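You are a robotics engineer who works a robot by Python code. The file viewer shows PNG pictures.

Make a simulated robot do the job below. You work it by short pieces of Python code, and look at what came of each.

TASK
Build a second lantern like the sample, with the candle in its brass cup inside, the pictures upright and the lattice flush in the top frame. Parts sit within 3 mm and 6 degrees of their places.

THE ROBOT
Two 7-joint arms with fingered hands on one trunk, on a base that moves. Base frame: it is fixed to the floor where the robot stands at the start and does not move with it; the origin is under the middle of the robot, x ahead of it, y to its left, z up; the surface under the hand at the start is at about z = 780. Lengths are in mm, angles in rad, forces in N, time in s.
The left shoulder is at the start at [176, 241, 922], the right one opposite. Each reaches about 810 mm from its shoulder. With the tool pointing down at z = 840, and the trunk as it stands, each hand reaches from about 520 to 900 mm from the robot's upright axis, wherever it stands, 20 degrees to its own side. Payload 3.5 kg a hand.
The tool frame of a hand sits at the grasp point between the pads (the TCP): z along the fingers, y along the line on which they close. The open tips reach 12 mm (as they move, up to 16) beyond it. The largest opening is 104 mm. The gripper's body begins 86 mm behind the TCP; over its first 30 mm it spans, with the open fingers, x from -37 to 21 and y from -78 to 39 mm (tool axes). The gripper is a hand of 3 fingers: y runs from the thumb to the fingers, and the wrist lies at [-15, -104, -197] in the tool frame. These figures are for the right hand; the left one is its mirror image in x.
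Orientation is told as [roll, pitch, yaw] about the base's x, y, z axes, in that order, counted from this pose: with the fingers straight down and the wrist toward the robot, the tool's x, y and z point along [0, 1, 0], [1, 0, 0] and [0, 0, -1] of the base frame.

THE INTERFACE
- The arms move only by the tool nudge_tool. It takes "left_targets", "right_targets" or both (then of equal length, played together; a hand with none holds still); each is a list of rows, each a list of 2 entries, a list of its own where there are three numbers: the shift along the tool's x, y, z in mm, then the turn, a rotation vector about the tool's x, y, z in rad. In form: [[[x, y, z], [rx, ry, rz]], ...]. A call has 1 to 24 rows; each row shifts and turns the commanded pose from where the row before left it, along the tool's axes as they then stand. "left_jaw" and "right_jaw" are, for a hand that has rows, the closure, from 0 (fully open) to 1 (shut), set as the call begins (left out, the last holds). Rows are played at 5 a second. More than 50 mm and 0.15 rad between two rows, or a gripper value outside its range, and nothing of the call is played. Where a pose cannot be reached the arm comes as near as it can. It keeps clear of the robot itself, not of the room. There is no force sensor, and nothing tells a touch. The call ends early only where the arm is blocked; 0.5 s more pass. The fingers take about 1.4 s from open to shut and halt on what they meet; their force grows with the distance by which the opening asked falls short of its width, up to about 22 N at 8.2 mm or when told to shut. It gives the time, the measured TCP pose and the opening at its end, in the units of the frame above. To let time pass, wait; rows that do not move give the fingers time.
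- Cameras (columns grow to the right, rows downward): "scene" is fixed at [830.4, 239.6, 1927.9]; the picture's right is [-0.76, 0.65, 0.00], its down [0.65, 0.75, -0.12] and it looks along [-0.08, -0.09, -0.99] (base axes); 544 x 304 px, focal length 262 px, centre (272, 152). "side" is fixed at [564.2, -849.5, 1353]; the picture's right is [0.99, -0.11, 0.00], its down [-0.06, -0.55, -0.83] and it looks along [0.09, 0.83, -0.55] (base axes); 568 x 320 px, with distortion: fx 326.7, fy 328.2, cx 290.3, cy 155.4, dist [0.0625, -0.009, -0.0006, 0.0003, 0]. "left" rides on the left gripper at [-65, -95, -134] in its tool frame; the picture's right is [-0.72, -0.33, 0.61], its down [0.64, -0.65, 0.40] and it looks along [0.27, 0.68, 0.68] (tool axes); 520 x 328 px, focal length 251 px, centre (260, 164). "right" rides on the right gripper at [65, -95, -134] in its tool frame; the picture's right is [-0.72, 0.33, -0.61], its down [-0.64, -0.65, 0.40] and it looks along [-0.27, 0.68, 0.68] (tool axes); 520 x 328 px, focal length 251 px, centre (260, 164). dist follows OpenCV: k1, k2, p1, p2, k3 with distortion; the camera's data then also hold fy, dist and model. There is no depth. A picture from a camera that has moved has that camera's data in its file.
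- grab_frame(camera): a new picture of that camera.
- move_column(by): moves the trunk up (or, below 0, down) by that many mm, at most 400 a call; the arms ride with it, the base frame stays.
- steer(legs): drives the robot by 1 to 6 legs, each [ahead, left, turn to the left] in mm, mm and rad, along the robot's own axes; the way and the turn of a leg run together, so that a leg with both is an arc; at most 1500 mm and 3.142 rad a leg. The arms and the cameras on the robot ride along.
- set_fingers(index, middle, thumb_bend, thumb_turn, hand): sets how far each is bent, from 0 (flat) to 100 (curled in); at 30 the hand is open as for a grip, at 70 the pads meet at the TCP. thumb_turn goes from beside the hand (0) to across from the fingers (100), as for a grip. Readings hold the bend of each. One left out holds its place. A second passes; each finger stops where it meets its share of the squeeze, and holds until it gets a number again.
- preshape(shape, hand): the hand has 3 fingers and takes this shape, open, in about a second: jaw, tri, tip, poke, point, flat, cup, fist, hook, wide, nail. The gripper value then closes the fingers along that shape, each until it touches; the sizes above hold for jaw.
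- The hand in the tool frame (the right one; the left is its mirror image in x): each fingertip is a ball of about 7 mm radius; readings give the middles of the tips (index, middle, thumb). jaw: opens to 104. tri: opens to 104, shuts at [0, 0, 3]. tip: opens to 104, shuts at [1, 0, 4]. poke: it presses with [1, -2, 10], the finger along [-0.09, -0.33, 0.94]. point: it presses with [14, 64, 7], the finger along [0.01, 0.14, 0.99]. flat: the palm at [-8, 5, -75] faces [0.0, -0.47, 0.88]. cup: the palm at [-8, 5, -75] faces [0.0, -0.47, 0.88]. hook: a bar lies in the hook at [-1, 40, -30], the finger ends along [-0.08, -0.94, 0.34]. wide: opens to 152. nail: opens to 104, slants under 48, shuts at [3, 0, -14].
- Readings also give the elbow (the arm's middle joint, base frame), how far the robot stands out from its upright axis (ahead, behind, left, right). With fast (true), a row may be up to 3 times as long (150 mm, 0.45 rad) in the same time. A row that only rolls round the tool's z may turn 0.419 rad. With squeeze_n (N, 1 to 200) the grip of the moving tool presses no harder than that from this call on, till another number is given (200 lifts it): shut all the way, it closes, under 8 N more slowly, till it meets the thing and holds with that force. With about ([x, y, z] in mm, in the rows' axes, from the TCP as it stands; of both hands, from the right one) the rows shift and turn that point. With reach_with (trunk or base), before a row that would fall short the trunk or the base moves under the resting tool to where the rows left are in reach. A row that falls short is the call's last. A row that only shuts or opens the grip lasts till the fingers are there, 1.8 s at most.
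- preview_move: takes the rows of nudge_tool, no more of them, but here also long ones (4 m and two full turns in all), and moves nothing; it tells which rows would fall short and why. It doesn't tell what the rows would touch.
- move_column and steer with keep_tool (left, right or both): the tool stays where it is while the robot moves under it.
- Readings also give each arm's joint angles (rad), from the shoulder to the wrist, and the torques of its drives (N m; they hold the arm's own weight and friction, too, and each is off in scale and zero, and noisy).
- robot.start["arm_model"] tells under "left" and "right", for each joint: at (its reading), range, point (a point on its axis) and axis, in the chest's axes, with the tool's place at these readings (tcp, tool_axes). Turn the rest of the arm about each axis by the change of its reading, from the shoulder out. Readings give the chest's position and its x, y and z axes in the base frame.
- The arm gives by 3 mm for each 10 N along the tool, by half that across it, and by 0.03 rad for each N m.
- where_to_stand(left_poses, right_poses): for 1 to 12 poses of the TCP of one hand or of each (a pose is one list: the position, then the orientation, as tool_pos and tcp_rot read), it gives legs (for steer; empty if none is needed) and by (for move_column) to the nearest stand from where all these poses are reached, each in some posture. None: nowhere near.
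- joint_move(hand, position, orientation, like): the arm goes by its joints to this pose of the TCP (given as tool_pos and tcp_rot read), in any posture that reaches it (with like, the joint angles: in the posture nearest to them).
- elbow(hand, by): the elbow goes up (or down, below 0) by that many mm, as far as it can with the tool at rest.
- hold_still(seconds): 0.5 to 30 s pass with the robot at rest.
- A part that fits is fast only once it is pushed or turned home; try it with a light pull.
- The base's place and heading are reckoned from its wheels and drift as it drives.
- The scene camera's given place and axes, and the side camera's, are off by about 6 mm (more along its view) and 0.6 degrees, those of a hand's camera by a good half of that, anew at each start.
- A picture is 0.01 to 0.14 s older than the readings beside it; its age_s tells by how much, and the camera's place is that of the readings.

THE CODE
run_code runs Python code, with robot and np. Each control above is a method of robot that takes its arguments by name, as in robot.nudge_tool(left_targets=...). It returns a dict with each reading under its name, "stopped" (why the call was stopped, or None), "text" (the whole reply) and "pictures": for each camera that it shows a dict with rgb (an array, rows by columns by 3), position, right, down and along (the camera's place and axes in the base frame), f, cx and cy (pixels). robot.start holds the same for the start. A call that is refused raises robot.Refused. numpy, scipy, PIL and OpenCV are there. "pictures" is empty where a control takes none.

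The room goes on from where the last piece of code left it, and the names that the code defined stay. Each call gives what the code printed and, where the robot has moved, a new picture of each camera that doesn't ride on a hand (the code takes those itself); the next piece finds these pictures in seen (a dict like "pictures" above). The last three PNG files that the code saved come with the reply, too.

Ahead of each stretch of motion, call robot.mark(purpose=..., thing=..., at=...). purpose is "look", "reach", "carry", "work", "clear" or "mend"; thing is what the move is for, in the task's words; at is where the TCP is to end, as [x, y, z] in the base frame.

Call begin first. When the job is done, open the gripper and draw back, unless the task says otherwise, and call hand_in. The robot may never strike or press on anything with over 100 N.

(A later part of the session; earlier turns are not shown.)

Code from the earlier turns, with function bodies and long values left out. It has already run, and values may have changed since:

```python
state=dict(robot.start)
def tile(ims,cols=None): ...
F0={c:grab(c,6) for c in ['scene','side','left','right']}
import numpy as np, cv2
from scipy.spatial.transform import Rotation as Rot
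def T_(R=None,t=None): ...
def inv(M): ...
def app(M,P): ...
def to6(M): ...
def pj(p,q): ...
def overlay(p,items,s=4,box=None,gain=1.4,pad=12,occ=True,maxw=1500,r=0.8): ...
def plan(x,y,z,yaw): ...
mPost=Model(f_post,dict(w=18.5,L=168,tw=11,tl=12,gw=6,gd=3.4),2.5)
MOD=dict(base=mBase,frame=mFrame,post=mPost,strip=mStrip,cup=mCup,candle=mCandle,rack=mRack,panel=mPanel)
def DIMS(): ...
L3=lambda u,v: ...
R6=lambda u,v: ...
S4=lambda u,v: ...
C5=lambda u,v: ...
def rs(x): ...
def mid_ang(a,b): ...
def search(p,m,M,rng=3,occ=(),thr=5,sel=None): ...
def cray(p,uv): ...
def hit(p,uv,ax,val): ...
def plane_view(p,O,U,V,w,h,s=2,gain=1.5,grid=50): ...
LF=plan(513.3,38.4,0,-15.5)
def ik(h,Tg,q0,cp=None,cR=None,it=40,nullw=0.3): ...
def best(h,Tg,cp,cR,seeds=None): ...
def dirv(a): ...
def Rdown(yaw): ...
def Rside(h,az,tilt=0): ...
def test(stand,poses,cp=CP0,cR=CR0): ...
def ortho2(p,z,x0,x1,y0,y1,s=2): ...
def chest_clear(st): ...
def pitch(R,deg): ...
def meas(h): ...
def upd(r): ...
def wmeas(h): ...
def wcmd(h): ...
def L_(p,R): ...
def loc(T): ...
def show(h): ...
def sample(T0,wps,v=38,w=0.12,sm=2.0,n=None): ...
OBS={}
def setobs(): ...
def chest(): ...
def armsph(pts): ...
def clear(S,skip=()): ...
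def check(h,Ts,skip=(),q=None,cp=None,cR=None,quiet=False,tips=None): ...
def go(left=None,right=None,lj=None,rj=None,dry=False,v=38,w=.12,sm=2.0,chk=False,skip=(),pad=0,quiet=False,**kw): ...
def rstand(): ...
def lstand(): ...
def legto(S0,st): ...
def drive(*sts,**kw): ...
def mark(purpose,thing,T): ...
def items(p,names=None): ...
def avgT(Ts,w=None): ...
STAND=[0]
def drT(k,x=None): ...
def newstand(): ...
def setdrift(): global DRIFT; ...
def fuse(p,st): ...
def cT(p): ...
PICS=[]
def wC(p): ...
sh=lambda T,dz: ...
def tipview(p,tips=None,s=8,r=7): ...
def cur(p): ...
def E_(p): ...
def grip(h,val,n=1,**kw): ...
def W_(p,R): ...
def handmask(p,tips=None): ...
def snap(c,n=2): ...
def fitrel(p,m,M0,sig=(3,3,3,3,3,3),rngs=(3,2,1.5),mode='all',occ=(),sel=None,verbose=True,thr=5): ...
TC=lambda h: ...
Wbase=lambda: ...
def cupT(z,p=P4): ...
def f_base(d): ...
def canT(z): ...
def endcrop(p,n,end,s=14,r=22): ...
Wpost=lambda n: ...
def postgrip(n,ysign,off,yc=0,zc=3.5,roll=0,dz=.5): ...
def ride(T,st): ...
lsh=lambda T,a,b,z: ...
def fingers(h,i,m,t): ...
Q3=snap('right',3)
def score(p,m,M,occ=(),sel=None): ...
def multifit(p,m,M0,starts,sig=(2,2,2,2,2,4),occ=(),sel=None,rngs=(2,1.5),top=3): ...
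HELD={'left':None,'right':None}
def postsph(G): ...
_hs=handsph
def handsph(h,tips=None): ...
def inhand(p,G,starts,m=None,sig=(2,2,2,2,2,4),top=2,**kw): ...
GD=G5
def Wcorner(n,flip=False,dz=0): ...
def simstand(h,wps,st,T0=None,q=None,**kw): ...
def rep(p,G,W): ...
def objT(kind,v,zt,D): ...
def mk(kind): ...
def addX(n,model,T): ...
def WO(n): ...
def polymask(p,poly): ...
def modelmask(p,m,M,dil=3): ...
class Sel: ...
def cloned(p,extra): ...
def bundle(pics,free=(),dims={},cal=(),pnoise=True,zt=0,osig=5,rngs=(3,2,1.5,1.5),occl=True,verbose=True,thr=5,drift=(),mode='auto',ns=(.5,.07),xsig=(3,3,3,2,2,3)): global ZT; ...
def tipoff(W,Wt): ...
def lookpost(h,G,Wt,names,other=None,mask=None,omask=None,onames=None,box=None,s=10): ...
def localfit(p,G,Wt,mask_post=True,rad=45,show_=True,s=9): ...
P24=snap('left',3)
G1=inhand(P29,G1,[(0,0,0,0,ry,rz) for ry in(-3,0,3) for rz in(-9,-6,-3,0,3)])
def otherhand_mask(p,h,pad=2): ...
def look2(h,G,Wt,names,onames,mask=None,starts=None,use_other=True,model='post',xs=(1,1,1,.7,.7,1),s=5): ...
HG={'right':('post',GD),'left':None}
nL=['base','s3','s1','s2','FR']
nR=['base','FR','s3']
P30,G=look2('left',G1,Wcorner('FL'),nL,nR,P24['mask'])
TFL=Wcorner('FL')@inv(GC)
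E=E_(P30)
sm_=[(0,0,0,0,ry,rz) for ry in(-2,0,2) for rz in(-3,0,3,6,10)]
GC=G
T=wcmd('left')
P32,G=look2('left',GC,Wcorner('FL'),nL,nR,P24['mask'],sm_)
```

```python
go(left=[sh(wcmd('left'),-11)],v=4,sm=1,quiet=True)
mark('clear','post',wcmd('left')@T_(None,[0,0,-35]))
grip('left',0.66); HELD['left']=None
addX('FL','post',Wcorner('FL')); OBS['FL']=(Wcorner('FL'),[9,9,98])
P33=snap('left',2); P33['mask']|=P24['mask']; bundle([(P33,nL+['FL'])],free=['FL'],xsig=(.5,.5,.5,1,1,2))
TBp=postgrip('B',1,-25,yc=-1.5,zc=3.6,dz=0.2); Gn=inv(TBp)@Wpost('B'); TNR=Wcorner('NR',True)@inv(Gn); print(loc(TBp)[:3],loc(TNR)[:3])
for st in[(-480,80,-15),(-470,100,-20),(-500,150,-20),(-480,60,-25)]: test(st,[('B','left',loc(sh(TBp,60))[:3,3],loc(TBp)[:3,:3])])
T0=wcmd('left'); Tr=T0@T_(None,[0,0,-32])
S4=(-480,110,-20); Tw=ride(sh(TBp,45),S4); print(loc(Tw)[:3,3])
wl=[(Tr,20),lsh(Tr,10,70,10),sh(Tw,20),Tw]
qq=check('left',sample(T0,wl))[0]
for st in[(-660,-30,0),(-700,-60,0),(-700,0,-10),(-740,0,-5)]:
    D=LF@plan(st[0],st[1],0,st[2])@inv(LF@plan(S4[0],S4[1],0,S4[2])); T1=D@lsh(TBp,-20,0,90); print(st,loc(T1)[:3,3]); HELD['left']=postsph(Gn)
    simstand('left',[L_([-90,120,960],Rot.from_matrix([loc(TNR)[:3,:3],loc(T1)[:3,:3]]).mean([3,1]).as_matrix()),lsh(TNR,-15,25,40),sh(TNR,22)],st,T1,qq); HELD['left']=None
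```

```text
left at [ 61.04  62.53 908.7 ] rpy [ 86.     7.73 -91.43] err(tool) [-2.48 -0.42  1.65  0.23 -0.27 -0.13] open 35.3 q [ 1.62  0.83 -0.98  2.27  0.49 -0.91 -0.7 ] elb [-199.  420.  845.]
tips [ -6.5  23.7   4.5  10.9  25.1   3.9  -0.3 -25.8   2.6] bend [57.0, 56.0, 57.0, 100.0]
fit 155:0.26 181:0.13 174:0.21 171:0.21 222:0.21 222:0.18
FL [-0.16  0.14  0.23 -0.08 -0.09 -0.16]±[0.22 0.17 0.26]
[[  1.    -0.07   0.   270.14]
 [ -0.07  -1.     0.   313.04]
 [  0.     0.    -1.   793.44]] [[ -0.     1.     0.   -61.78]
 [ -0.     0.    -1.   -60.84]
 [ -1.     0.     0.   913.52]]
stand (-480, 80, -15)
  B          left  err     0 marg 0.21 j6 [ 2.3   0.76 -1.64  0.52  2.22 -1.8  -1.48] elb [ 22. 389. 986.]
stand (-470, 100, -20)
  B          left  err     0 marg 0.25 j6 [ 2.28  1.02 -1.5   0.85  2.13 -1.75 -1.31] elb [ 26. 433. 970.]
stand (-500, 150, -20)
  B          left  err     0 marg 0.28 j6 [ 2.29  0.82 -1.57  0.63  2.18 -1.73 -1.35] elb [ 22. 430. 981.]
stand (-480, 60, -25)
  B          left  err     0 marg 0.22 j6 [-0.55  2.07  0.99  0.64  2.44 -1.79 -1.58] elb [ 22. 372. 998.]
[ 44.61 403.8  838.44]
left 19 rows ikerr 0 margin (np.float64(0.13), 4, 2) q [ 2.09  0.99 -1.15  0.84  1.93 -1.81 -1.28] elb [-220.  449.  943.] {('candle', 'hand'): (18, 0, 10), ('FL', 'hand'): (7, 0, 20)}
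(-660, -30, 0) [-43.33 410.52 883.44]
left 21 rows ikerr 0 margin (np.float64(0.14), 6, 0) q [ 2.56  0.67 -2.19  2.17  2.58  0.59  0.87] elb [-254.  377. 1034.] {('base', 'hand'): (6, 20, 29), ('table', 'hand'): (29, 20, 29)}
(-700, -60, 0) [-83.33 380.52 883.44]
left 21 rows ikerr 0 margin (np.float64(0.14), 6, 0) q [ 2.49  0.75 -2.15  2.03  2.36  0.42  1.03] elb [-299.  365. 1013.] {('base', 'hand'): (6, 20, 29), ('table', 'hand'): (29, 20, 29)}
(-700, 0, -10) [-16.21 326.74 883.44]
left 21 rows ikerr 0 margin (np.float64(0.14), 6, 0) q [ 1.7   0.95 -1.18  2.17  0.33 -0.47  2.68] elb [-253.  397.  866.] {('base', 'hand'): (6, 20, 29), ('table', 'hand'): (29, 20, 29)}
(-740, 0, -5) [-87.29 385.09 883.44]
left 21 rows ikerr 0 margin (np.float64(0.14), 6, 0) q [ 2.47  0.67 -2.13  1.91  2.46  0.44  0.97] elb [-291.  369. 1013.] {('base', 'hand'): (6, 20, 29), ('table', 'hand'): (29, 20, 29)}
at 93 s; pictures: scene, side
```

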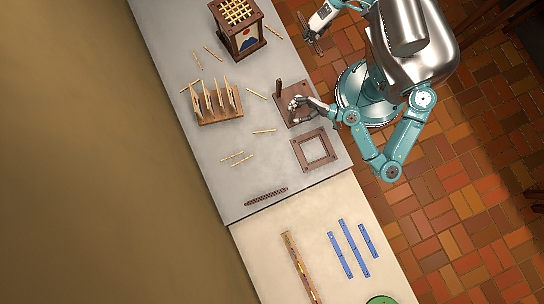

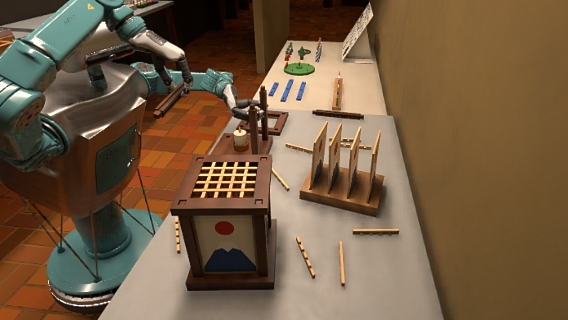

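```python
S4=(-485,160,-25); Tw=ride(sh(TBp,45),S4); wl=[(Tr,20),lsh(Tr,10,70,10),sh(Tw,20),Tw]
mark('reach','post',TBp)
go(left=wl,chk=True)
def reloc(pp,v=False):
    bundle(pp,drift=[STAND[0]],rngs=(7,5,3),mode='sil',pnoise=False,verbose=False); bundle(pp,drift=[STAND[0]],rngs=(3,2,1.5),verbose=2)
    tile([overlay(p,items(p,n),1.5,box=(0,0,520,328)) for p,n in pp]).save('a.png')
def snapH(h,n=2):
    p=snap(h,n)
    if HG.get(h) is not None: p['mask']|=modelmask(p,MOD[HG[h][0]],inv(TC(h))@HG[h][1],5)
    return p
drive(S4); newstand()
P34=snapH('left',3); Q12=snapH('right')
reloc([(P34,['B','s1','s2','s3']),(Q12,['base','s4','FR','FL','s3'])])
show('left')
```

```text
left 19 rows ikerr 0 margin (np.float64(0.13), 4, 2) q [ 2.03  1.08 -1.08  0.98  1.93 -1.77 -1.17] elb [-242.  468.  934.] {('candle', 'hand'): (18, 0, 10), ('FL', 'hand'): (7, 0, 20)}
arm-arm 144.0
left at [ 28.95 417.25 836.7 ] rpy [ -0.23   0.11 -72.76] err(tool) [-0.03 -2.07  1.74  0.11 -0.23 -0.25] open 34.6 q [ 1.94  1.06 -0.93  0.98  1.85 -1.81 -1.15] elb [-239.  465.  927.]
stand [-484.45  163.32  -25.83] t 98.6
fit 317:0.09 31:0.19 0 196:0.16 283:0.16 87:0.17 456:0.21 435:0.27 187:0.12
('dr', 6) [1.09 3.85 1.2 ]; ('n', 0) [ 0.2  -0.46 -0.2   0.02 -0.03  0.  ]; ('n', 1) [ 0.   -0.43  0.27 -0.02  0.02  0.08]
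left at [270.93 314.06 835.7 ] rpy [ -0.17   0.17 -93.99] err(tool) [0. 0. 0. 0. 0. 0.] open 34.6 q [ 1.94  1.06 -0.93  0.99  1.85 -1.81 -1.15] elb [ 40. 458. 926.]
at 99 s; pictures: scene, side, a.png
```

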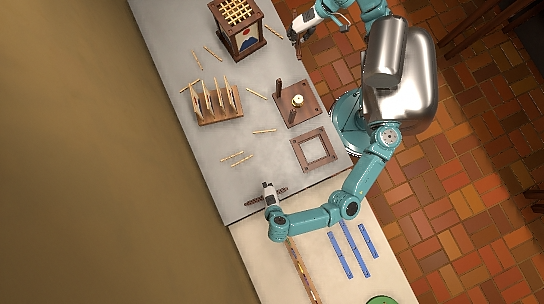

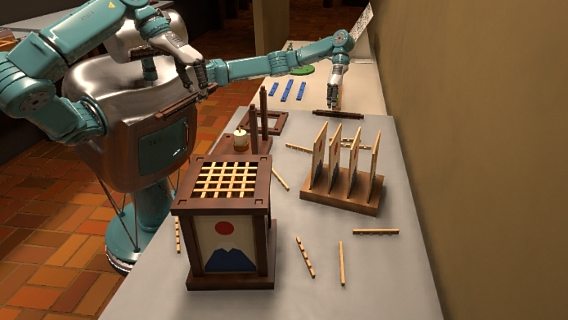

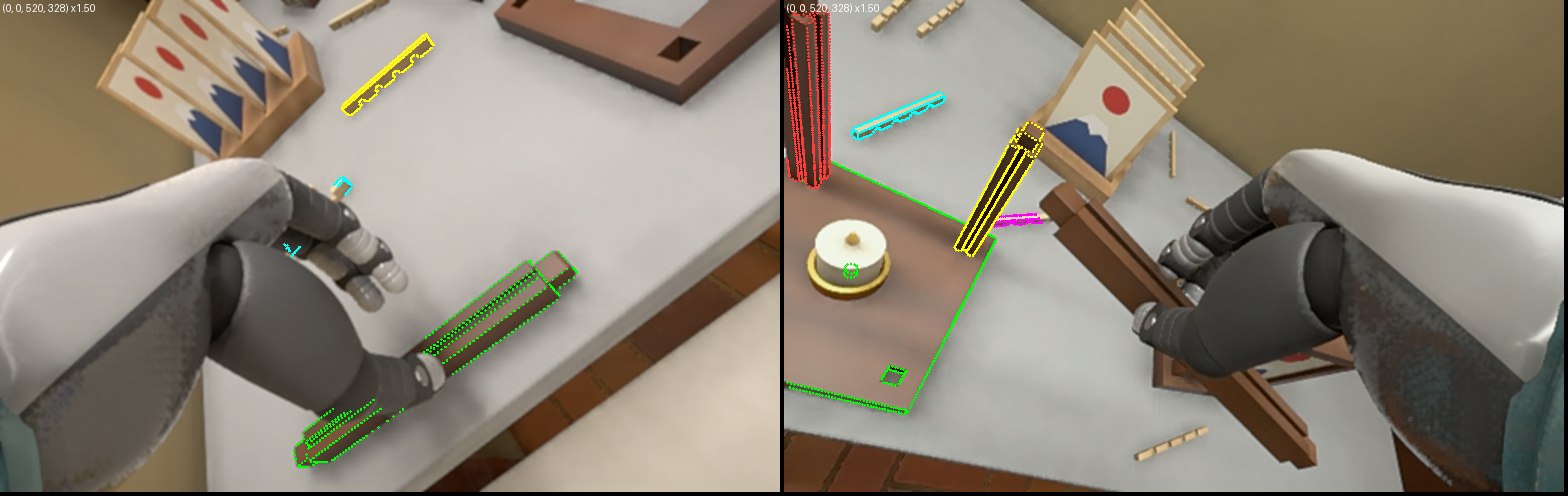

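```python
TBp=postgrip('B',1,-25,yc=-1.5,zc=3.8,dz=0.2)
go(left=[E_(P34)@TBp],v=16,quiet=True)
grip('left',1,squeeze_n=9)
P35=snap('left',3); bundle([(P35,['s3','frame'])],verbose=2,ns=(.3,.06))
GB=inhand(P35,inv(cur(P35))@Wpost('B'),[(0,y,0,r,0,0) for y in(-2,0,2) for r in(-5,0,5)],sig=(1,2,1,1.5,1.5,4)); print(GB[:3])
HELD['left']=postsph(GB); TNR=Wcorner('NR',True)@inv(GB)
mark('carry','post',TNR)
T0=wcmd('left'); go(left=[(sh(T0,30),20),lsh(T0,-20,0,85)],chk=True,quiet=True)
drive((-700,10,-10)); newstand()
P36=snap('left',2); Q13=snapH('right')
GB=inhand(P36,GB,[(0,0,0,0,ry,rz) for ry in(-6,-3,0) for rz in(-8,-4,0,4,8)],sig=(1,1,1,1.5,1.5,3)); HELD['left']=postsph(GB); HG['left']=('post',GB); print(state['left_fingertips'])
P36['mask']|=modelmask(P36,mPost,inv(TC('left'))@GB,5)
reloc([(P36,['base','frame','FL']),(Q13,['base','FR','FL','s3','frame'])])
TNR=Wcorner('NR',True)@inv(GB); T1=wcmd('left')
def jpath(h,wps):
    cp,cR=chest(); q=np.array(state[h+'_joint angles']); Q=[]
    for T in sample(wcmd(h),wps): q=ik(h,T,q,cp,cR,it=10,nullw=.15)[0]; Q.append(q)
    Q=np.array(Q); print('min|j6| %.2f'%np.abs(Q[:,5]).min(),'max dq',np.abs(np.diff(Q,axis=0)).max(0))
wl=[L_([-95,130,960],Rot.from_matrix([loc(TNR)[:3,:3],loc(T1)[:3,:3],Rdown(0)]).mean([2.5,.5,1]).as_matrix()),lsh(TNR,-12,20,45),(sh(TNR,25),20)]
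jpath('left',wl); go(left=wl,dry=True)
```

```text
left at [267.73 313.93 793.7 ] rpy [ -0.17   0.17 -94.51] err(tool) [-2.47  0.02 -0.29  0.14 -0.15  0.17] open 14.4 q [ 1.81  1.1  -0.92  1.06  1.88 -1.72 -1.19] elb [ 31. 470. 907.]
tips [ -5.9  14.6   3.7  11.4  14.7   3.7   0.  -14.6   3.6] bend [65.0, 64.0, 64.0, 100.0]
fit 187:0.23 71:0.08
('n', 0) [-0.32  0.24  0.51 -0.01 -0.08  0.03]
202.2 [ 0.57  0.14 -0.74  0.31 -0.44  0.14]
202.1 [ 0.56  0.1  -0.8   0.34 -0.46  0.16]
[[ 0.01  0.    1.   26.22]
 [ 0.    1.   -0.   -0.65]
 [-1.    0.    0.01  3.35]]
left 5 rows ikerr 0 margin (np.float64(0.17), 6, 4) q [ 2.09  1.11 -1.05  1.06  1.94 -1.84 -1.06] elb [ 31. 470. 946.] {('table', 'hand'): (3, 0, 29)}
arm-arm 404.0
stand [-698.72   10.44   -9.59] t 105.5
208.2 [ 0.27  0.22  0.17 -1.86 -1.01 -0.64]
207.6 [ 0.29  0.33  0.33 -1.81 -0.98 -0.66]
[[-5.7, 13.4, 4.6], [11.4, 14.7, 3.7], [0.2, -14.0, 3.4]]
fit 518:0.17 440:0.15 384:0.27 496:0.14 469:0.28 396:0.32 193:0.13 457:0.09
('dr', 7) [3.69 2.59 1.06]; ('n', 0) [-0.51  0.08 -0.32 -0.02 -0.02 -0.03]; ('n', 1) [ 0.17  0.2  -0.34 -0.01  0.02 -0.02]
min|j6| 0.43 max dq [0.11 0.14 0.06 0.1  0.39 0.12 0.41]
left 21 rows ikerr 0 margin (np.float64(0.14), 6, 0) q [ 1.58  0.84 -1.01  2.13  0.54 -0.52  2.37] elb [-247.  391.  841.] {('base', 'hand'): (9, 20, 29)}
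arm-arm 112.0
every row is in reach
at 106 s; pictures: scene, side, a.png
```

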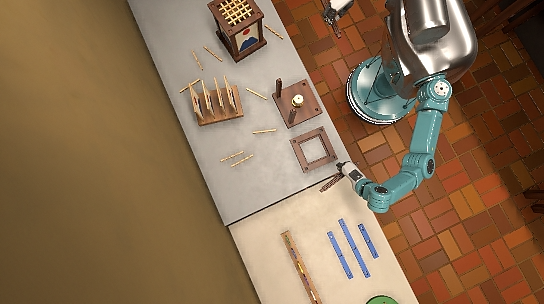

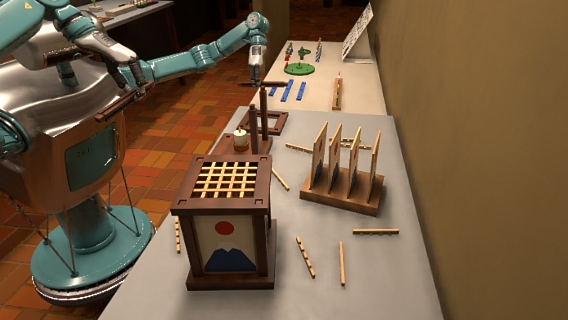

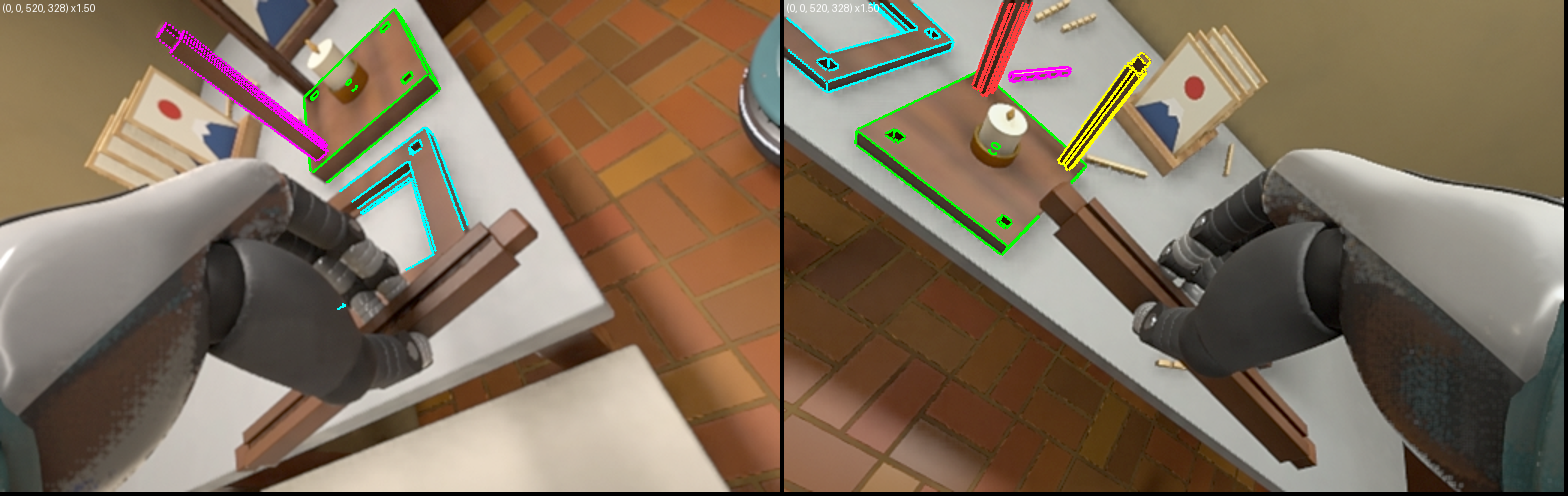

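```python
go(left=wl,w=.11)
nL=['base','s4','FR','sframe']; nR=['base','FR','FL','frame']
P37,G=look2('left',GB,Wcorner('NR',True),nL,nR,P35['mask'],[(0,0,0,0,ry,rz) for ry in(-2,0,2) for rz in(-3,0,3)])
```

```text
left at [-61.29 -62.85 940.4 ] rpy [-88.58  -0.8   -1.54] err(tool) [-0.38  1.63  1.51 -0.08  0.04  0.16] open 13.8 q [ 1.48  0.78 -0.88  2.13  0.62 -0.58  2.22] elb [-248.  380.  819.]
116.2 [ 0.1   0.21 -0.26  0.09  1.5   0.09]
fit 40:0.08 0 167:0.19 548:0.39 258:0.18 397:0.16 334:0.36 148:0.35 0 228:0.19
h [-0.95  0.13 -0.03  0.21  0.37  0.47]±[0.12 0.15 0.18]; ('n', 0) [ 0.43  0.13 -0.05 -0.01 -0.01  0.01]; ('n', 1) [ 0.02 -0.04 -0.13 -0.07  0.02 -0.01]
tip off (a,b,z) [ 2.01  2.31 25.4 ] rot [ 1.85 -0.01 -0.41]
slip [ 0.16  0.56  0.85  0.46  0.34 -0.22] tips [ -6.   14.    4.1  10.9  13.9   3.4   0.2 -14.    3.4]
at 111 s; pictures: scene, side, a.png
```

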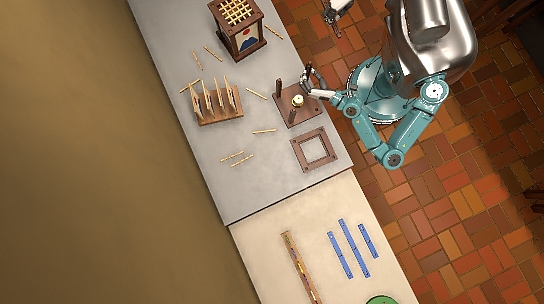

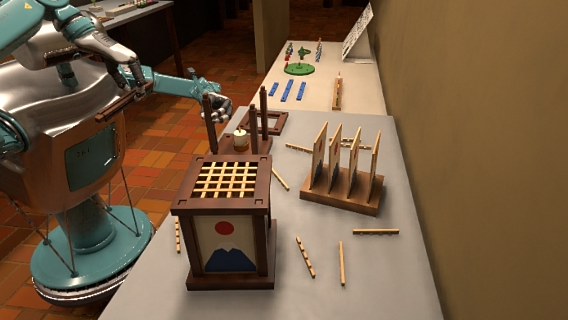

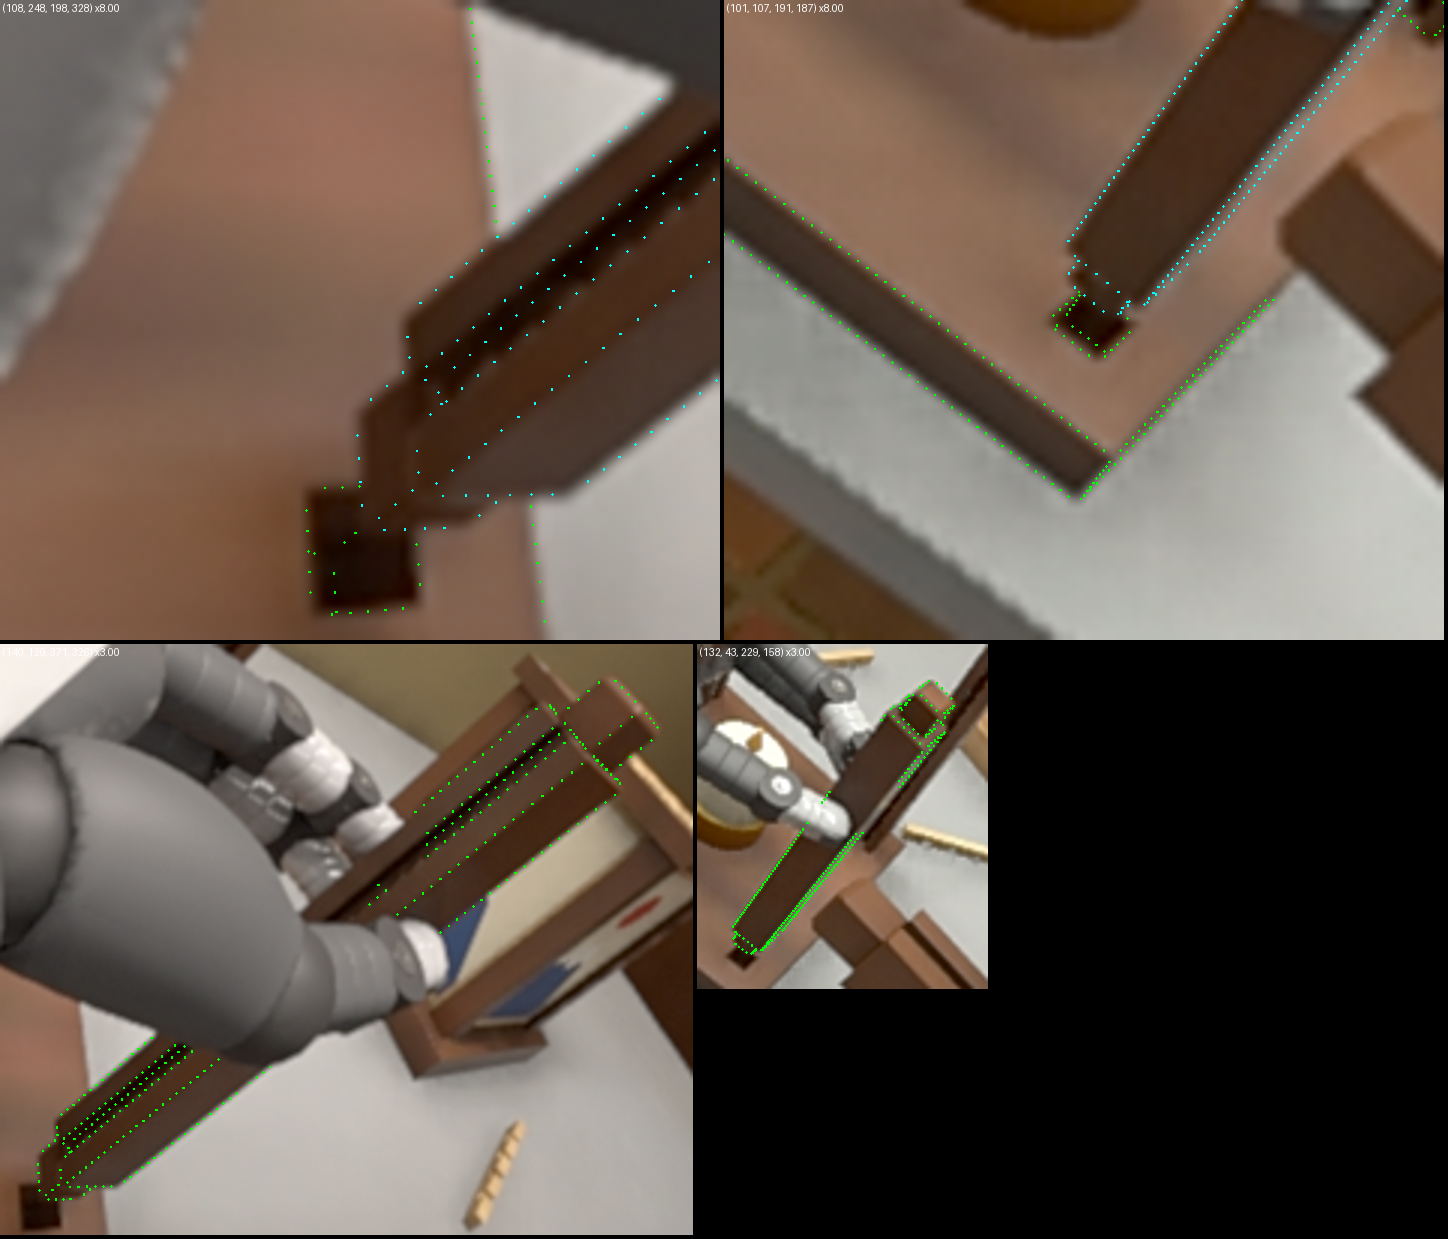

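```python
GB=G; WNR=Wcorner('NR',True); TNR=WNR@inv(GB)
go(left=[(E_(P37)@sh(TNR,16.5),4)],sm=1,quiet=True)
nL=['base','FR','s8']; nR=['base','FR']
P38,G=look2('left',GB,WNR,nL,nR,P35['mask']); localfit(P38,G,WNR,show_=False)
```

```text
fit 33:0.10 199:0.23 184:0.16 233:0.16 335:0.17 423:0.35 222:0.15
h [ 0.15 -1.04  0.28 -0.04 -0.07  0.09]±[0.13 0.18 0.18]; ('n', 0) [ 0.09  0.6  -0.47 -0.04  0.04 -0.02]; ('n', 1) [ 0.08 -0.1  -0.16 -0.05  0.01 -0.04]
tip off (a,b,z) [-0.96  0.73 16.88] rot [0.14 0.29 0.07]
slip [ 0.09 -0.17 -0.25  0.03 -0.04  0.06] tips [ -6.   14.    4.1  10.9  13.9   3.4   0.2 -14.    3.4]
local tip off [-1.11  0.9  16.63]  global [-0.96  0.73 16.88] post shift [ 0.07  0.01  0.25  0.08  0.02 -0.04]
at 112 s; pictures: scene, side, a.png
```

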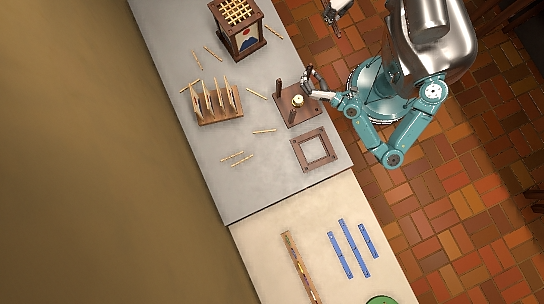

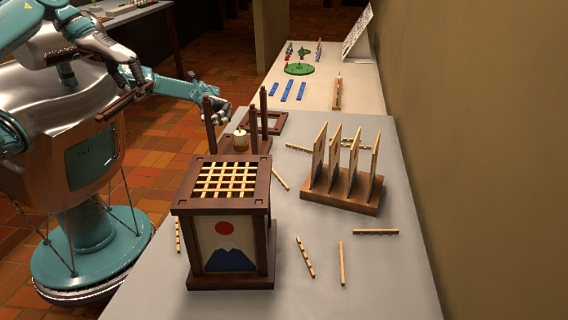

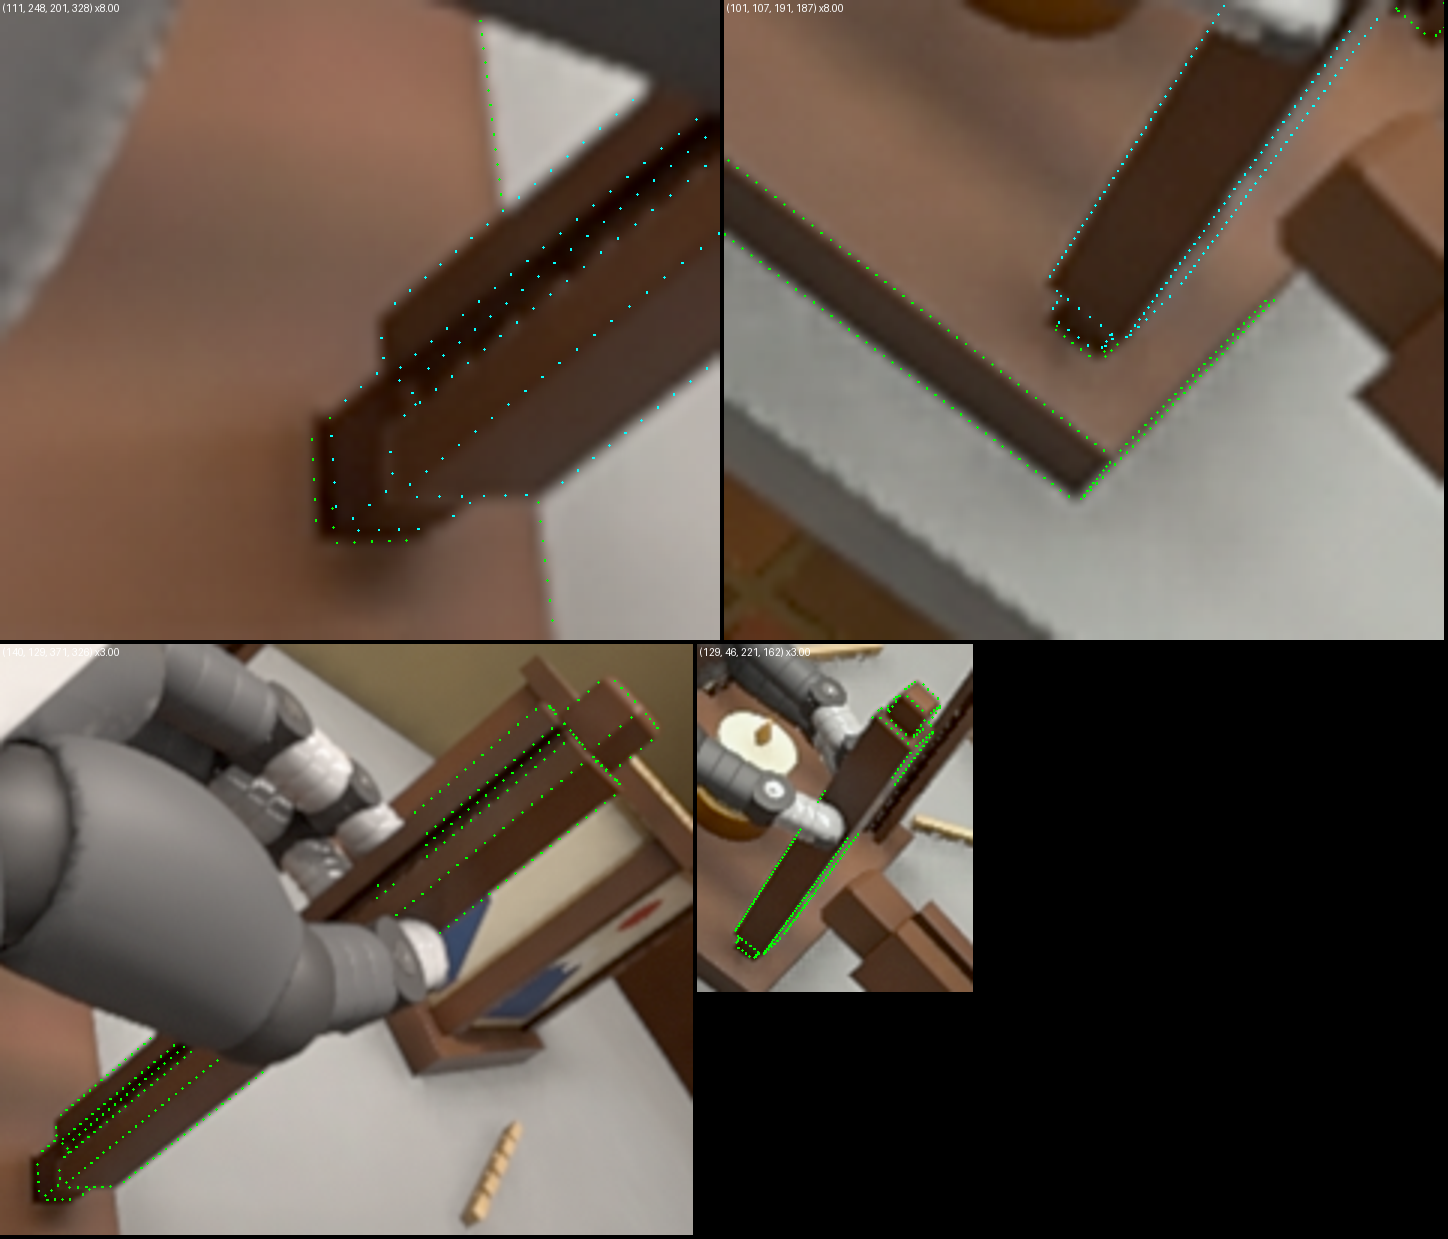

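```python
GB=G; T=wcmd('left'); go(left=[(lsh(T,1.0,-.75,-1),1.4),(lsh(T,1.0,-.75,-7),2.2)],sm=.5); print(state['left_joint torques'])
P39,G=look2('left',GB,WNR,nL,nR,P35['mask'])
```

```text
left at [-62.32 -61.49 925.2 ] rpy [-90.24  -0.46  -0.97] err(tool) [-1.1   1.6   1.13 -0.21  0.23 -0.21] open 13.8 q [ 1.38  0.77 -0.84  2.14  0.54 -0.55  2.24] elb [-254.  380.  799.]
[10.17, 0.79, 5.41, 1.45, -0.32, 0.83, -0.13]
fit 26:0.12 223:0.19 183:0.15 242:0.18 317:0.17 419:0.33 210:0.16
h [-0.03 -0.52 -0.25  0.02  0.01  0.2 ]±[0.13 0.19 0.17]; ('n', 0) [ 0.11  0.23 -0.51 -0.    0.05 -0.01]; ('n', 1) [ 0.03 -0.08 -0.13 -0.05  0.02 -0.04]
tip off (a,b,z) [-0.    0.34  9.39] rot [ 0.19  0.29 -0.1 ]
slip [-0.08  0.1   0.13  0.17  0.05 -0.03] tips [ -6.   14.    4.1  10.9  13.9   3.4   0.2 -14.    3.4]
at 114 s; pictures: scene, side, a.png
```

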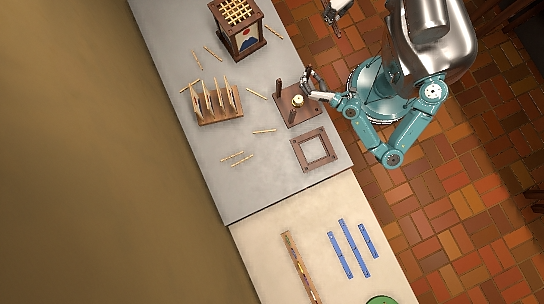

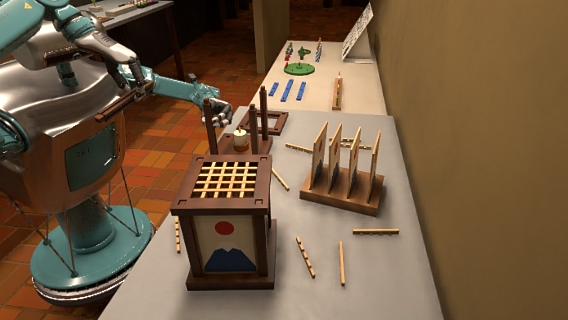

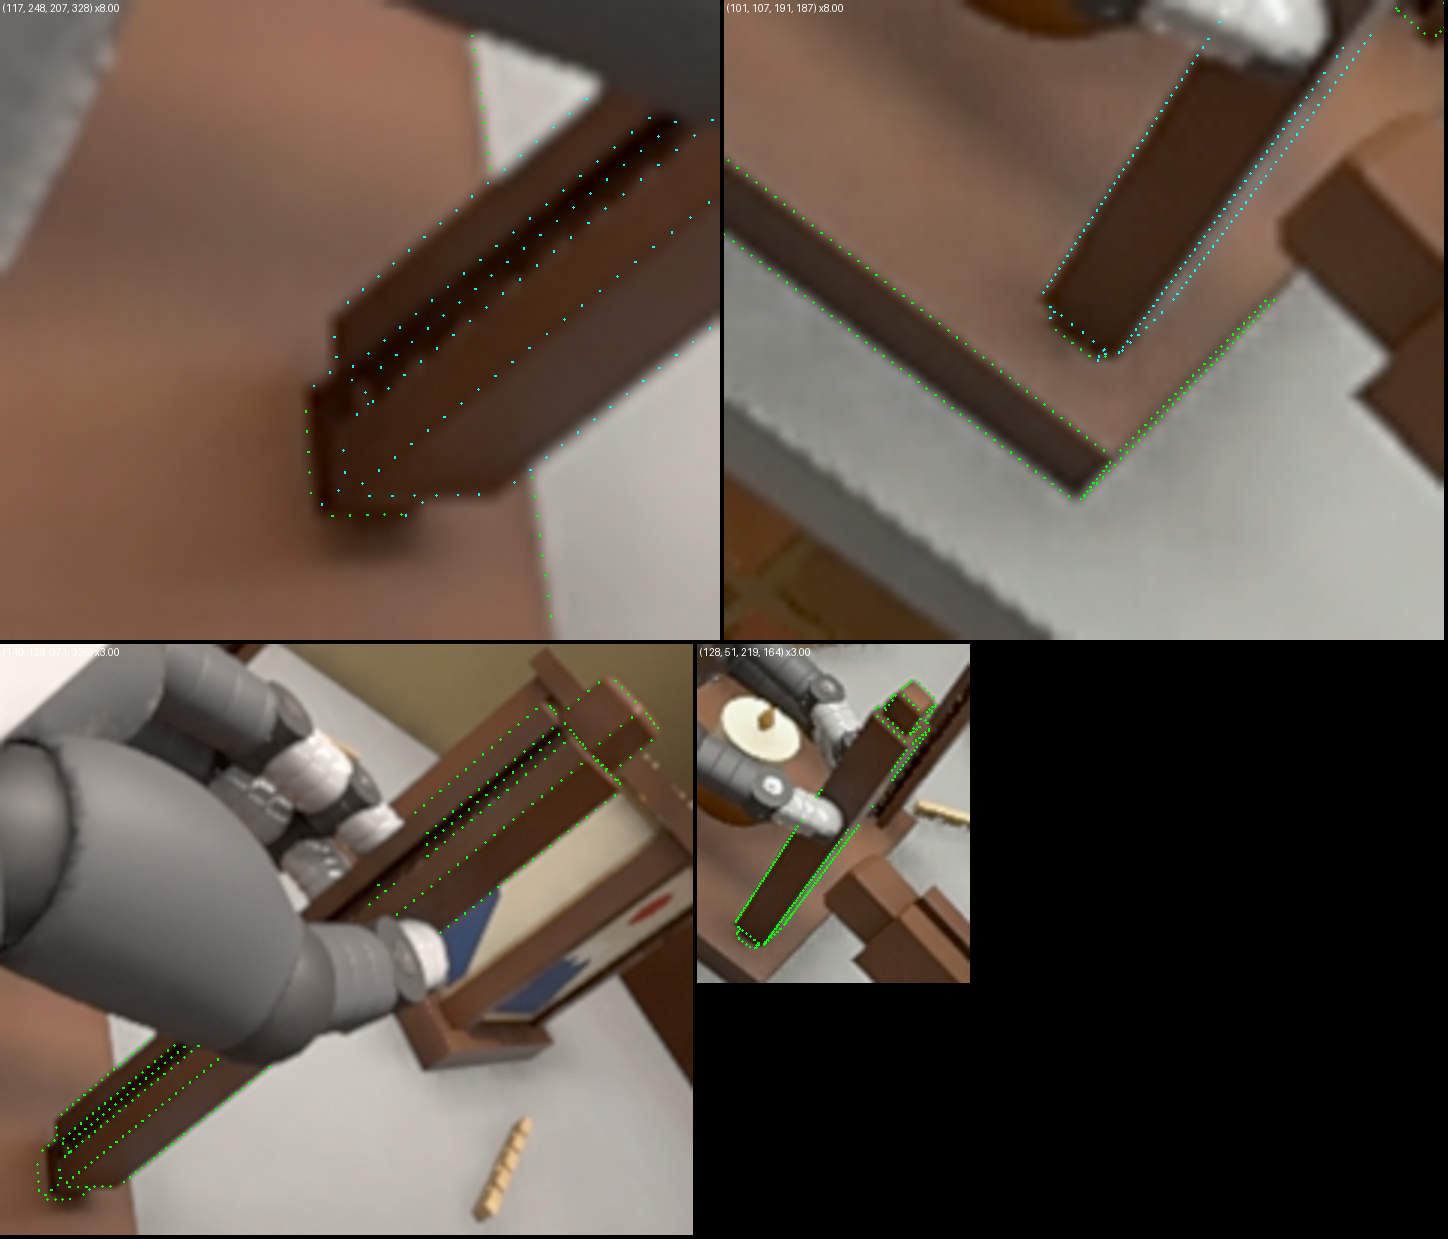

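```python
go(left=[sh(wcmd('left'),-11.5)],v=4,sm=1,quiet=True)
mark('clear','post',wcmd('left')@T_(None,[0,0,-35]))
grip('left',0.66); HELD['left']=None; HG['left']=None
addX('NR','post',WNR); OBS['NR']=(WNR,[9,9,98])
def viewpx(h,T,pts):
    p=F0[h]; q=app(inv(T@TC(h)),app(LF,pts)); uv=pj(p,q); m=P35['mask'] if h=='left' else Q3['mask']
    return [(int(u),int(v),int(d),'X' if not(5<u<515 and 5<v<323) or m[int(v),int(u)] else '') for (u,v),d in zip(uv,np.linalg.norm(q,axis=1))]
tops=[[64,64,975],[64,-64,975],[-64,-64,975],[-64,64,975],[-64,64,804]]
for pos,yaw in[((-35,175,976),-35),((-20,190,990),-35),((-30,190,1010),-45),((0,200,1000),-50),((-60,180,1000),-25)]:
    print(pos,yaw,viewpx('left',L_(pos,Rdown(yaw)),tops))
Q14=snap('right'); GD=inhand(Q14,GD,[np.zeros(6)],top=1); HG['right']=('post',GD); HELD['right']=postsph(GD)
WNL=Wcorner('NL'); TNL=WNL@inv(GD); print(loc(TNL)[:3])
T0=wcmd('left'); TLo=L_([-20,195,1000],Rdown(-40))
wl=[(T0@T_(None,[0,0,-40]),20),lsh(T0,-15,130,30),TLo]
wr=[L_([-190,-60,1000],Rot.from_matrix([loc(TNL)[:3,:3],loc(wcmd('right'))[:3,:3]]).mean([1,1]).as_matrix()),lsh(TNL,-70,-10,45),(lsh(TNL,-25,0,28),20),(sh(TNL,26),12)]
go(left=wl,dry=True); jpath('right',wr); go(right=wr,dry=True)
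```

```text
left at [-61.84 -61.35 913.4 ] rpy [-90.36  -0.57  -0.97] err(tool) [-0.79  2.07  0.98 -0.21  0.11 -0.1 ] open 33.9 q [ 1.35  0.77 -0.85  2.13  0.5  -0.52  2.25] elb [-263.  380.  791.]
tips [ -5.7  25.5   4.4  11.1  23.9   3.4  -0.2 -25.6   2.4] bend [57.0, 57.0, 57.0, 100.0]
(-35, 175, 976) -35 [(242, 86, 274, ''), (288, -10, 345, 'X'), (416, -66, 285, 'X'), (360, 75, 192, ''), (412, 171, 334, '')]
(-20, 190, 990) -35 [(265, 81, 276, ''), (310, -14, 352, 'X'), (447, -72, 300, 'X'), (396, 68, 205, ''), (433, 166, 349, '')]
(-30, 190, 1010) -45 [(251, 106, 302, ''), (279, 24, 380, ''), (382, -24, 328, 'X'), (362, 84, 234, ''), (407, 165, 376, '')]
(0, 200, 1000) -50 [(259, 96, 286, ''), (280, 14, 374, ''), (389, -48, 334, 'X'), (384, 55, 231, ''), (423, 150, 370, '')]
(-60, 180, 1000) -25 [(263, 80, 299, ''), (320, -13, 360, 'X'), (447, -46, 293, 'X'), (366, 93, 213, ''), (412, 175, 358, '')]
200.0 [-0.19  1.08  1.26 -0.54  0.48  0.54]
[[ -0.08   0.98   0.2  -74.16]
 [  0.07  -0.2    0.98  60.71]
 [  0.99   0.09  -0.06 913.84]]
left 21 rows ikerr 0 margin (np.float64(0.29), 4, 4) q [ 2.49  0.91 -1.31  1.4   1.75 -1.58  0.06] elb [-265.  406. 1023.] {('candle', 'hand'): (17, 1, 13), ('NR', 'hand'): (7, 0, 16)}
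arm-arm 153.0
every row is in reach
min|j6| 0.73 max dq [0.13 0.07 0.04 0.07 0.21 0.09 0.14]
right 19 rows ikerr 0 margin (np.float64(0.2), 1, 0) q [ 1.64  0.28 -1.14  1.94  0.23 -0.73  2.41] elb [-298. -359.  822.] {('base', 'hand'): (10, 18, 21), ('NR', 'hand'): (5, 18, 0)}
arm-arm -36.0
every row is in reach
at 116 s; pictures: scene, side
```

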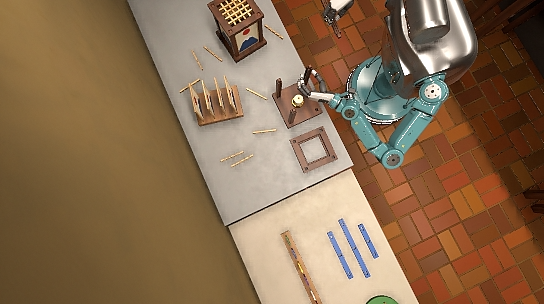

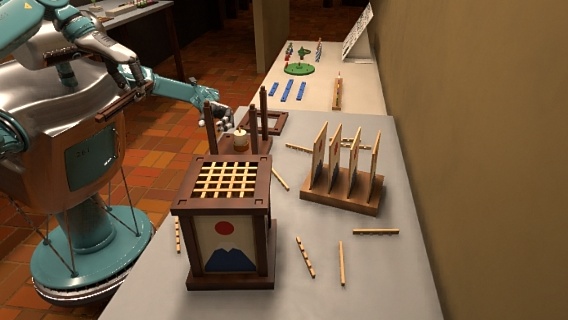

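```python
mk_=cv2.distanceTransform(np.pad(~P35['mask'],1)[...].astype(np.uint8),cv2.DIST_L2,3)[1:-1,1:-1]
res=[]; cp,cR=chest(); ptsW=app(LF,tops)
for a in range(-100,101,25):
  for b in range(150,271,20):
    for z in range(940,1101,30):
      for yaw in range(-90,-19,10):
        for pt in(0,15,30):
            T=L_([a,b,z],pitch(Rdown(yaw),pt)); q=app(inv(T@TC('left')),ptsW); uv=pj(F0['left'],q)
            if (uv<1).any() or (uv[:,0]>518).any() or (uv[:,1]>326).any(): continue
            m=min(mk_[int(v),int(u)] for u,v in uv)
            if m>14: res.append((np.linalg.norm(q[:4],axis=1).mean(),a,b,z,yaw,pt,m))
res.sort(); k=0
for r in res:
    d,a,b,z,yaw,pt,m=r; T=L_([a,b,z],pitch(Rdown(yaw),pt)); S=_hs('left'); bb=(app(inv(LF)@T,S[:,:3])[:,1]-S[:,3]).min()
    if bb<140: continue
    q,e,mm,pts=ik('left',T,[2.49,.91,-1.31,1.4,1.75,-1.58,.06],cp,cR)
    if e<1 and mm.min()>.2: print(np.round(r),bb.round(),mm.min().round(2),viewpx('left',T,tops)); k+=1
    if k>7: break
```

```text
[ 302.  -25.  170. 1000.  -40.   30.   18.] 141.0 0.62 [(295, 152, 300, ''), (342, 86, 380, ''), (443, 30, 314, ''), (394, 122, 210, ''), (501, 257, 325, '')]
[ 303.  -50.  170. 1000.  -30.   30.   23.] 143.0 0.43 [(300, 142, 314, ''), (357, 73, 382, ''), (460, 23, 303, ''), (383, 128, 211, ''), (491, 259, 325, '')]
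[309. -50. 170. 970. -40.  30.  20.] 141.0 0.46 [(267, 139, 313, ''), (316, 78, 391, ''), (399, 21, 317, ''), (343, 104, 214, ''), (453, 234, 311, '')]
[ 316.  -25.  190. 1000.  -40.   30.   14.] 161.0 0.64 [(303, 140, 311, ''), (348, 77, 395, ''), (448, 19, 332, ''), (403, 105, 225, ''), (505, 238, 334, '')]
[316.  25. 190. 970. -60.  30.  15.] 158.0 0.78 [(281, 133, 284, ''), (309, 84, 391, ''), (396, 15, 355, ''), (393, 56, 232, ''), (497, 199, 323, '')]
[ 317.  -50.  170. 1000.  -40.   30.   24.] 141.0 0.53 [(284, 155, 321, ''), (329, 93, 397, ''), (416, 45, 324, ''), (366, 130, 225, ''), (468, 252, 334, '')]
[ 321.  -75.  170. 1000.  -30.   30.   36.] 143.0 0.35 [(291, 144, 336, ''), (344, 79, 400, ''), (432, 37, 316, ''), (360, 132, 229, ''), (461, 251, 337, '')]
[323. -25. 190. 970. -50.  30.  22.] 159.0 0.71 [(270, 137, 311, ''), (309, 82, 404, ''), (390, 22, 345, ''), (359, 83, 231, ''), (463, 213, 323, '')]
at 116 s; pictures: none, as the robot has not moved
```

```python
TLo=L_([-50,185,1000],pitch(Rdown(-35),28)); print(viewpx('left',TLo,tops))
wl=[(T0@T_(None,[0,0,-40]),20),lsh(T0,-20,130,30),TLo]
go(left=wl,chk=True)
wr=[L_([-190,-60,1000],Rot.from_matrix([loc(TNL)[:3,:3],loc(wcmd('right'))[:3,:3]]).mean([1,1]).as_matrix()),lsh(TNL,-70,-10,45),(lsh(TNL,-16,0,28),18)]
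mark('carry','post',TNL)
go(right=wr,chk=True)
nR=['base','FL','frame']; nL=['base','FR','FL','NR']
Q15,G=look2('right',GD,WNL,nR,nL,Q3['mask'],[(0,0,0,0,ry,rz) for ry in(-4,-2,0,2) for rz in(-4,0,4)])
p=PICS[-1]; overlay(p,items(p,nL+['h']),3,box=(0,0,520,328)).save('b.png')
```

```text
[(295, 137, 323, ''), (344, 72, 399, ''), (440, 22, 326, ''), (381, 114, 228, ''), (478, 236, 339, '')]
left 20 rows ikerr 0 margin (np.float64(0.28), 4, 4) q [ 2.23  1.29 -1.07  2.    1.55 -1.1   0.38] elb [-333.  480.  960.] {('candle', 'hand'): (17, 1, 13), ('NR', 'hand'): (7, 0, 16)}
arm-arm 153.0
left at [ -48.62  184.63 1001.2 ] rpy [  0.06 -27.9  -34.83] err(tool) [ 0.49  1.75 -0.43  0.1   0.14 -0.15] open 33.7 q [ 2.24  1.28 -1.07  1.99  1.55 -1.11  0.38] elb [-329.  479.  959.]
right 18 rows ikerr 0 margin (np.float64(0.2), 1, 0) q [ 1.64  0.29 -1.15  2.    0.21 -0.78  2.43] elb [-299. -362.  821.] {('base', 'hand'): (12, 17, 21), ('NR', 'hand'): (12, 17, 0)}
arm-arm 94.0
right at [-90.35  60.8  942.4 ] rpy [ 86.63  -5.04 -11.28] err(tool) [ 0.58 -0.15  0.02  0.16 -0.05  0.19] open 14.1 q [ 1.73  0.32 -1.23  2.    0.19 -0.77  2.56] elb [-294. -369.  843.]
153.2 [ 0.31  0.21 -1.1   3.9   0.05  0.02]
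fit 62:0.18 156:0.25 471:0.10 276:0.23 315:0.11 331:0.22 461:0.28 156:0.28 207:0.34
h [-0.27  0.55 -0.58 -0.56 -0.3  -0.66]±[0.11 0.11 0.14]; ('n', 0) [ 0.32  0.35 -0.39 -0.01  0.07  0.09]; ('n', 1) [ 0.49 -0.21 -0.16 -0.04 -0.02  0.04]
tip off (a,b,z) [-18.32  -1.4   28.64] rot [-0.61  1.1   3.27]
slip [-0.02  0.91  1.14 -0.53 -0.52  0.4 ] tips [  7.2  24.6   8.  -12.2  22.2   9.5   3.5  -3.2   0.2]
at 124 s; pictures: scene, side, a.png, b.png
```

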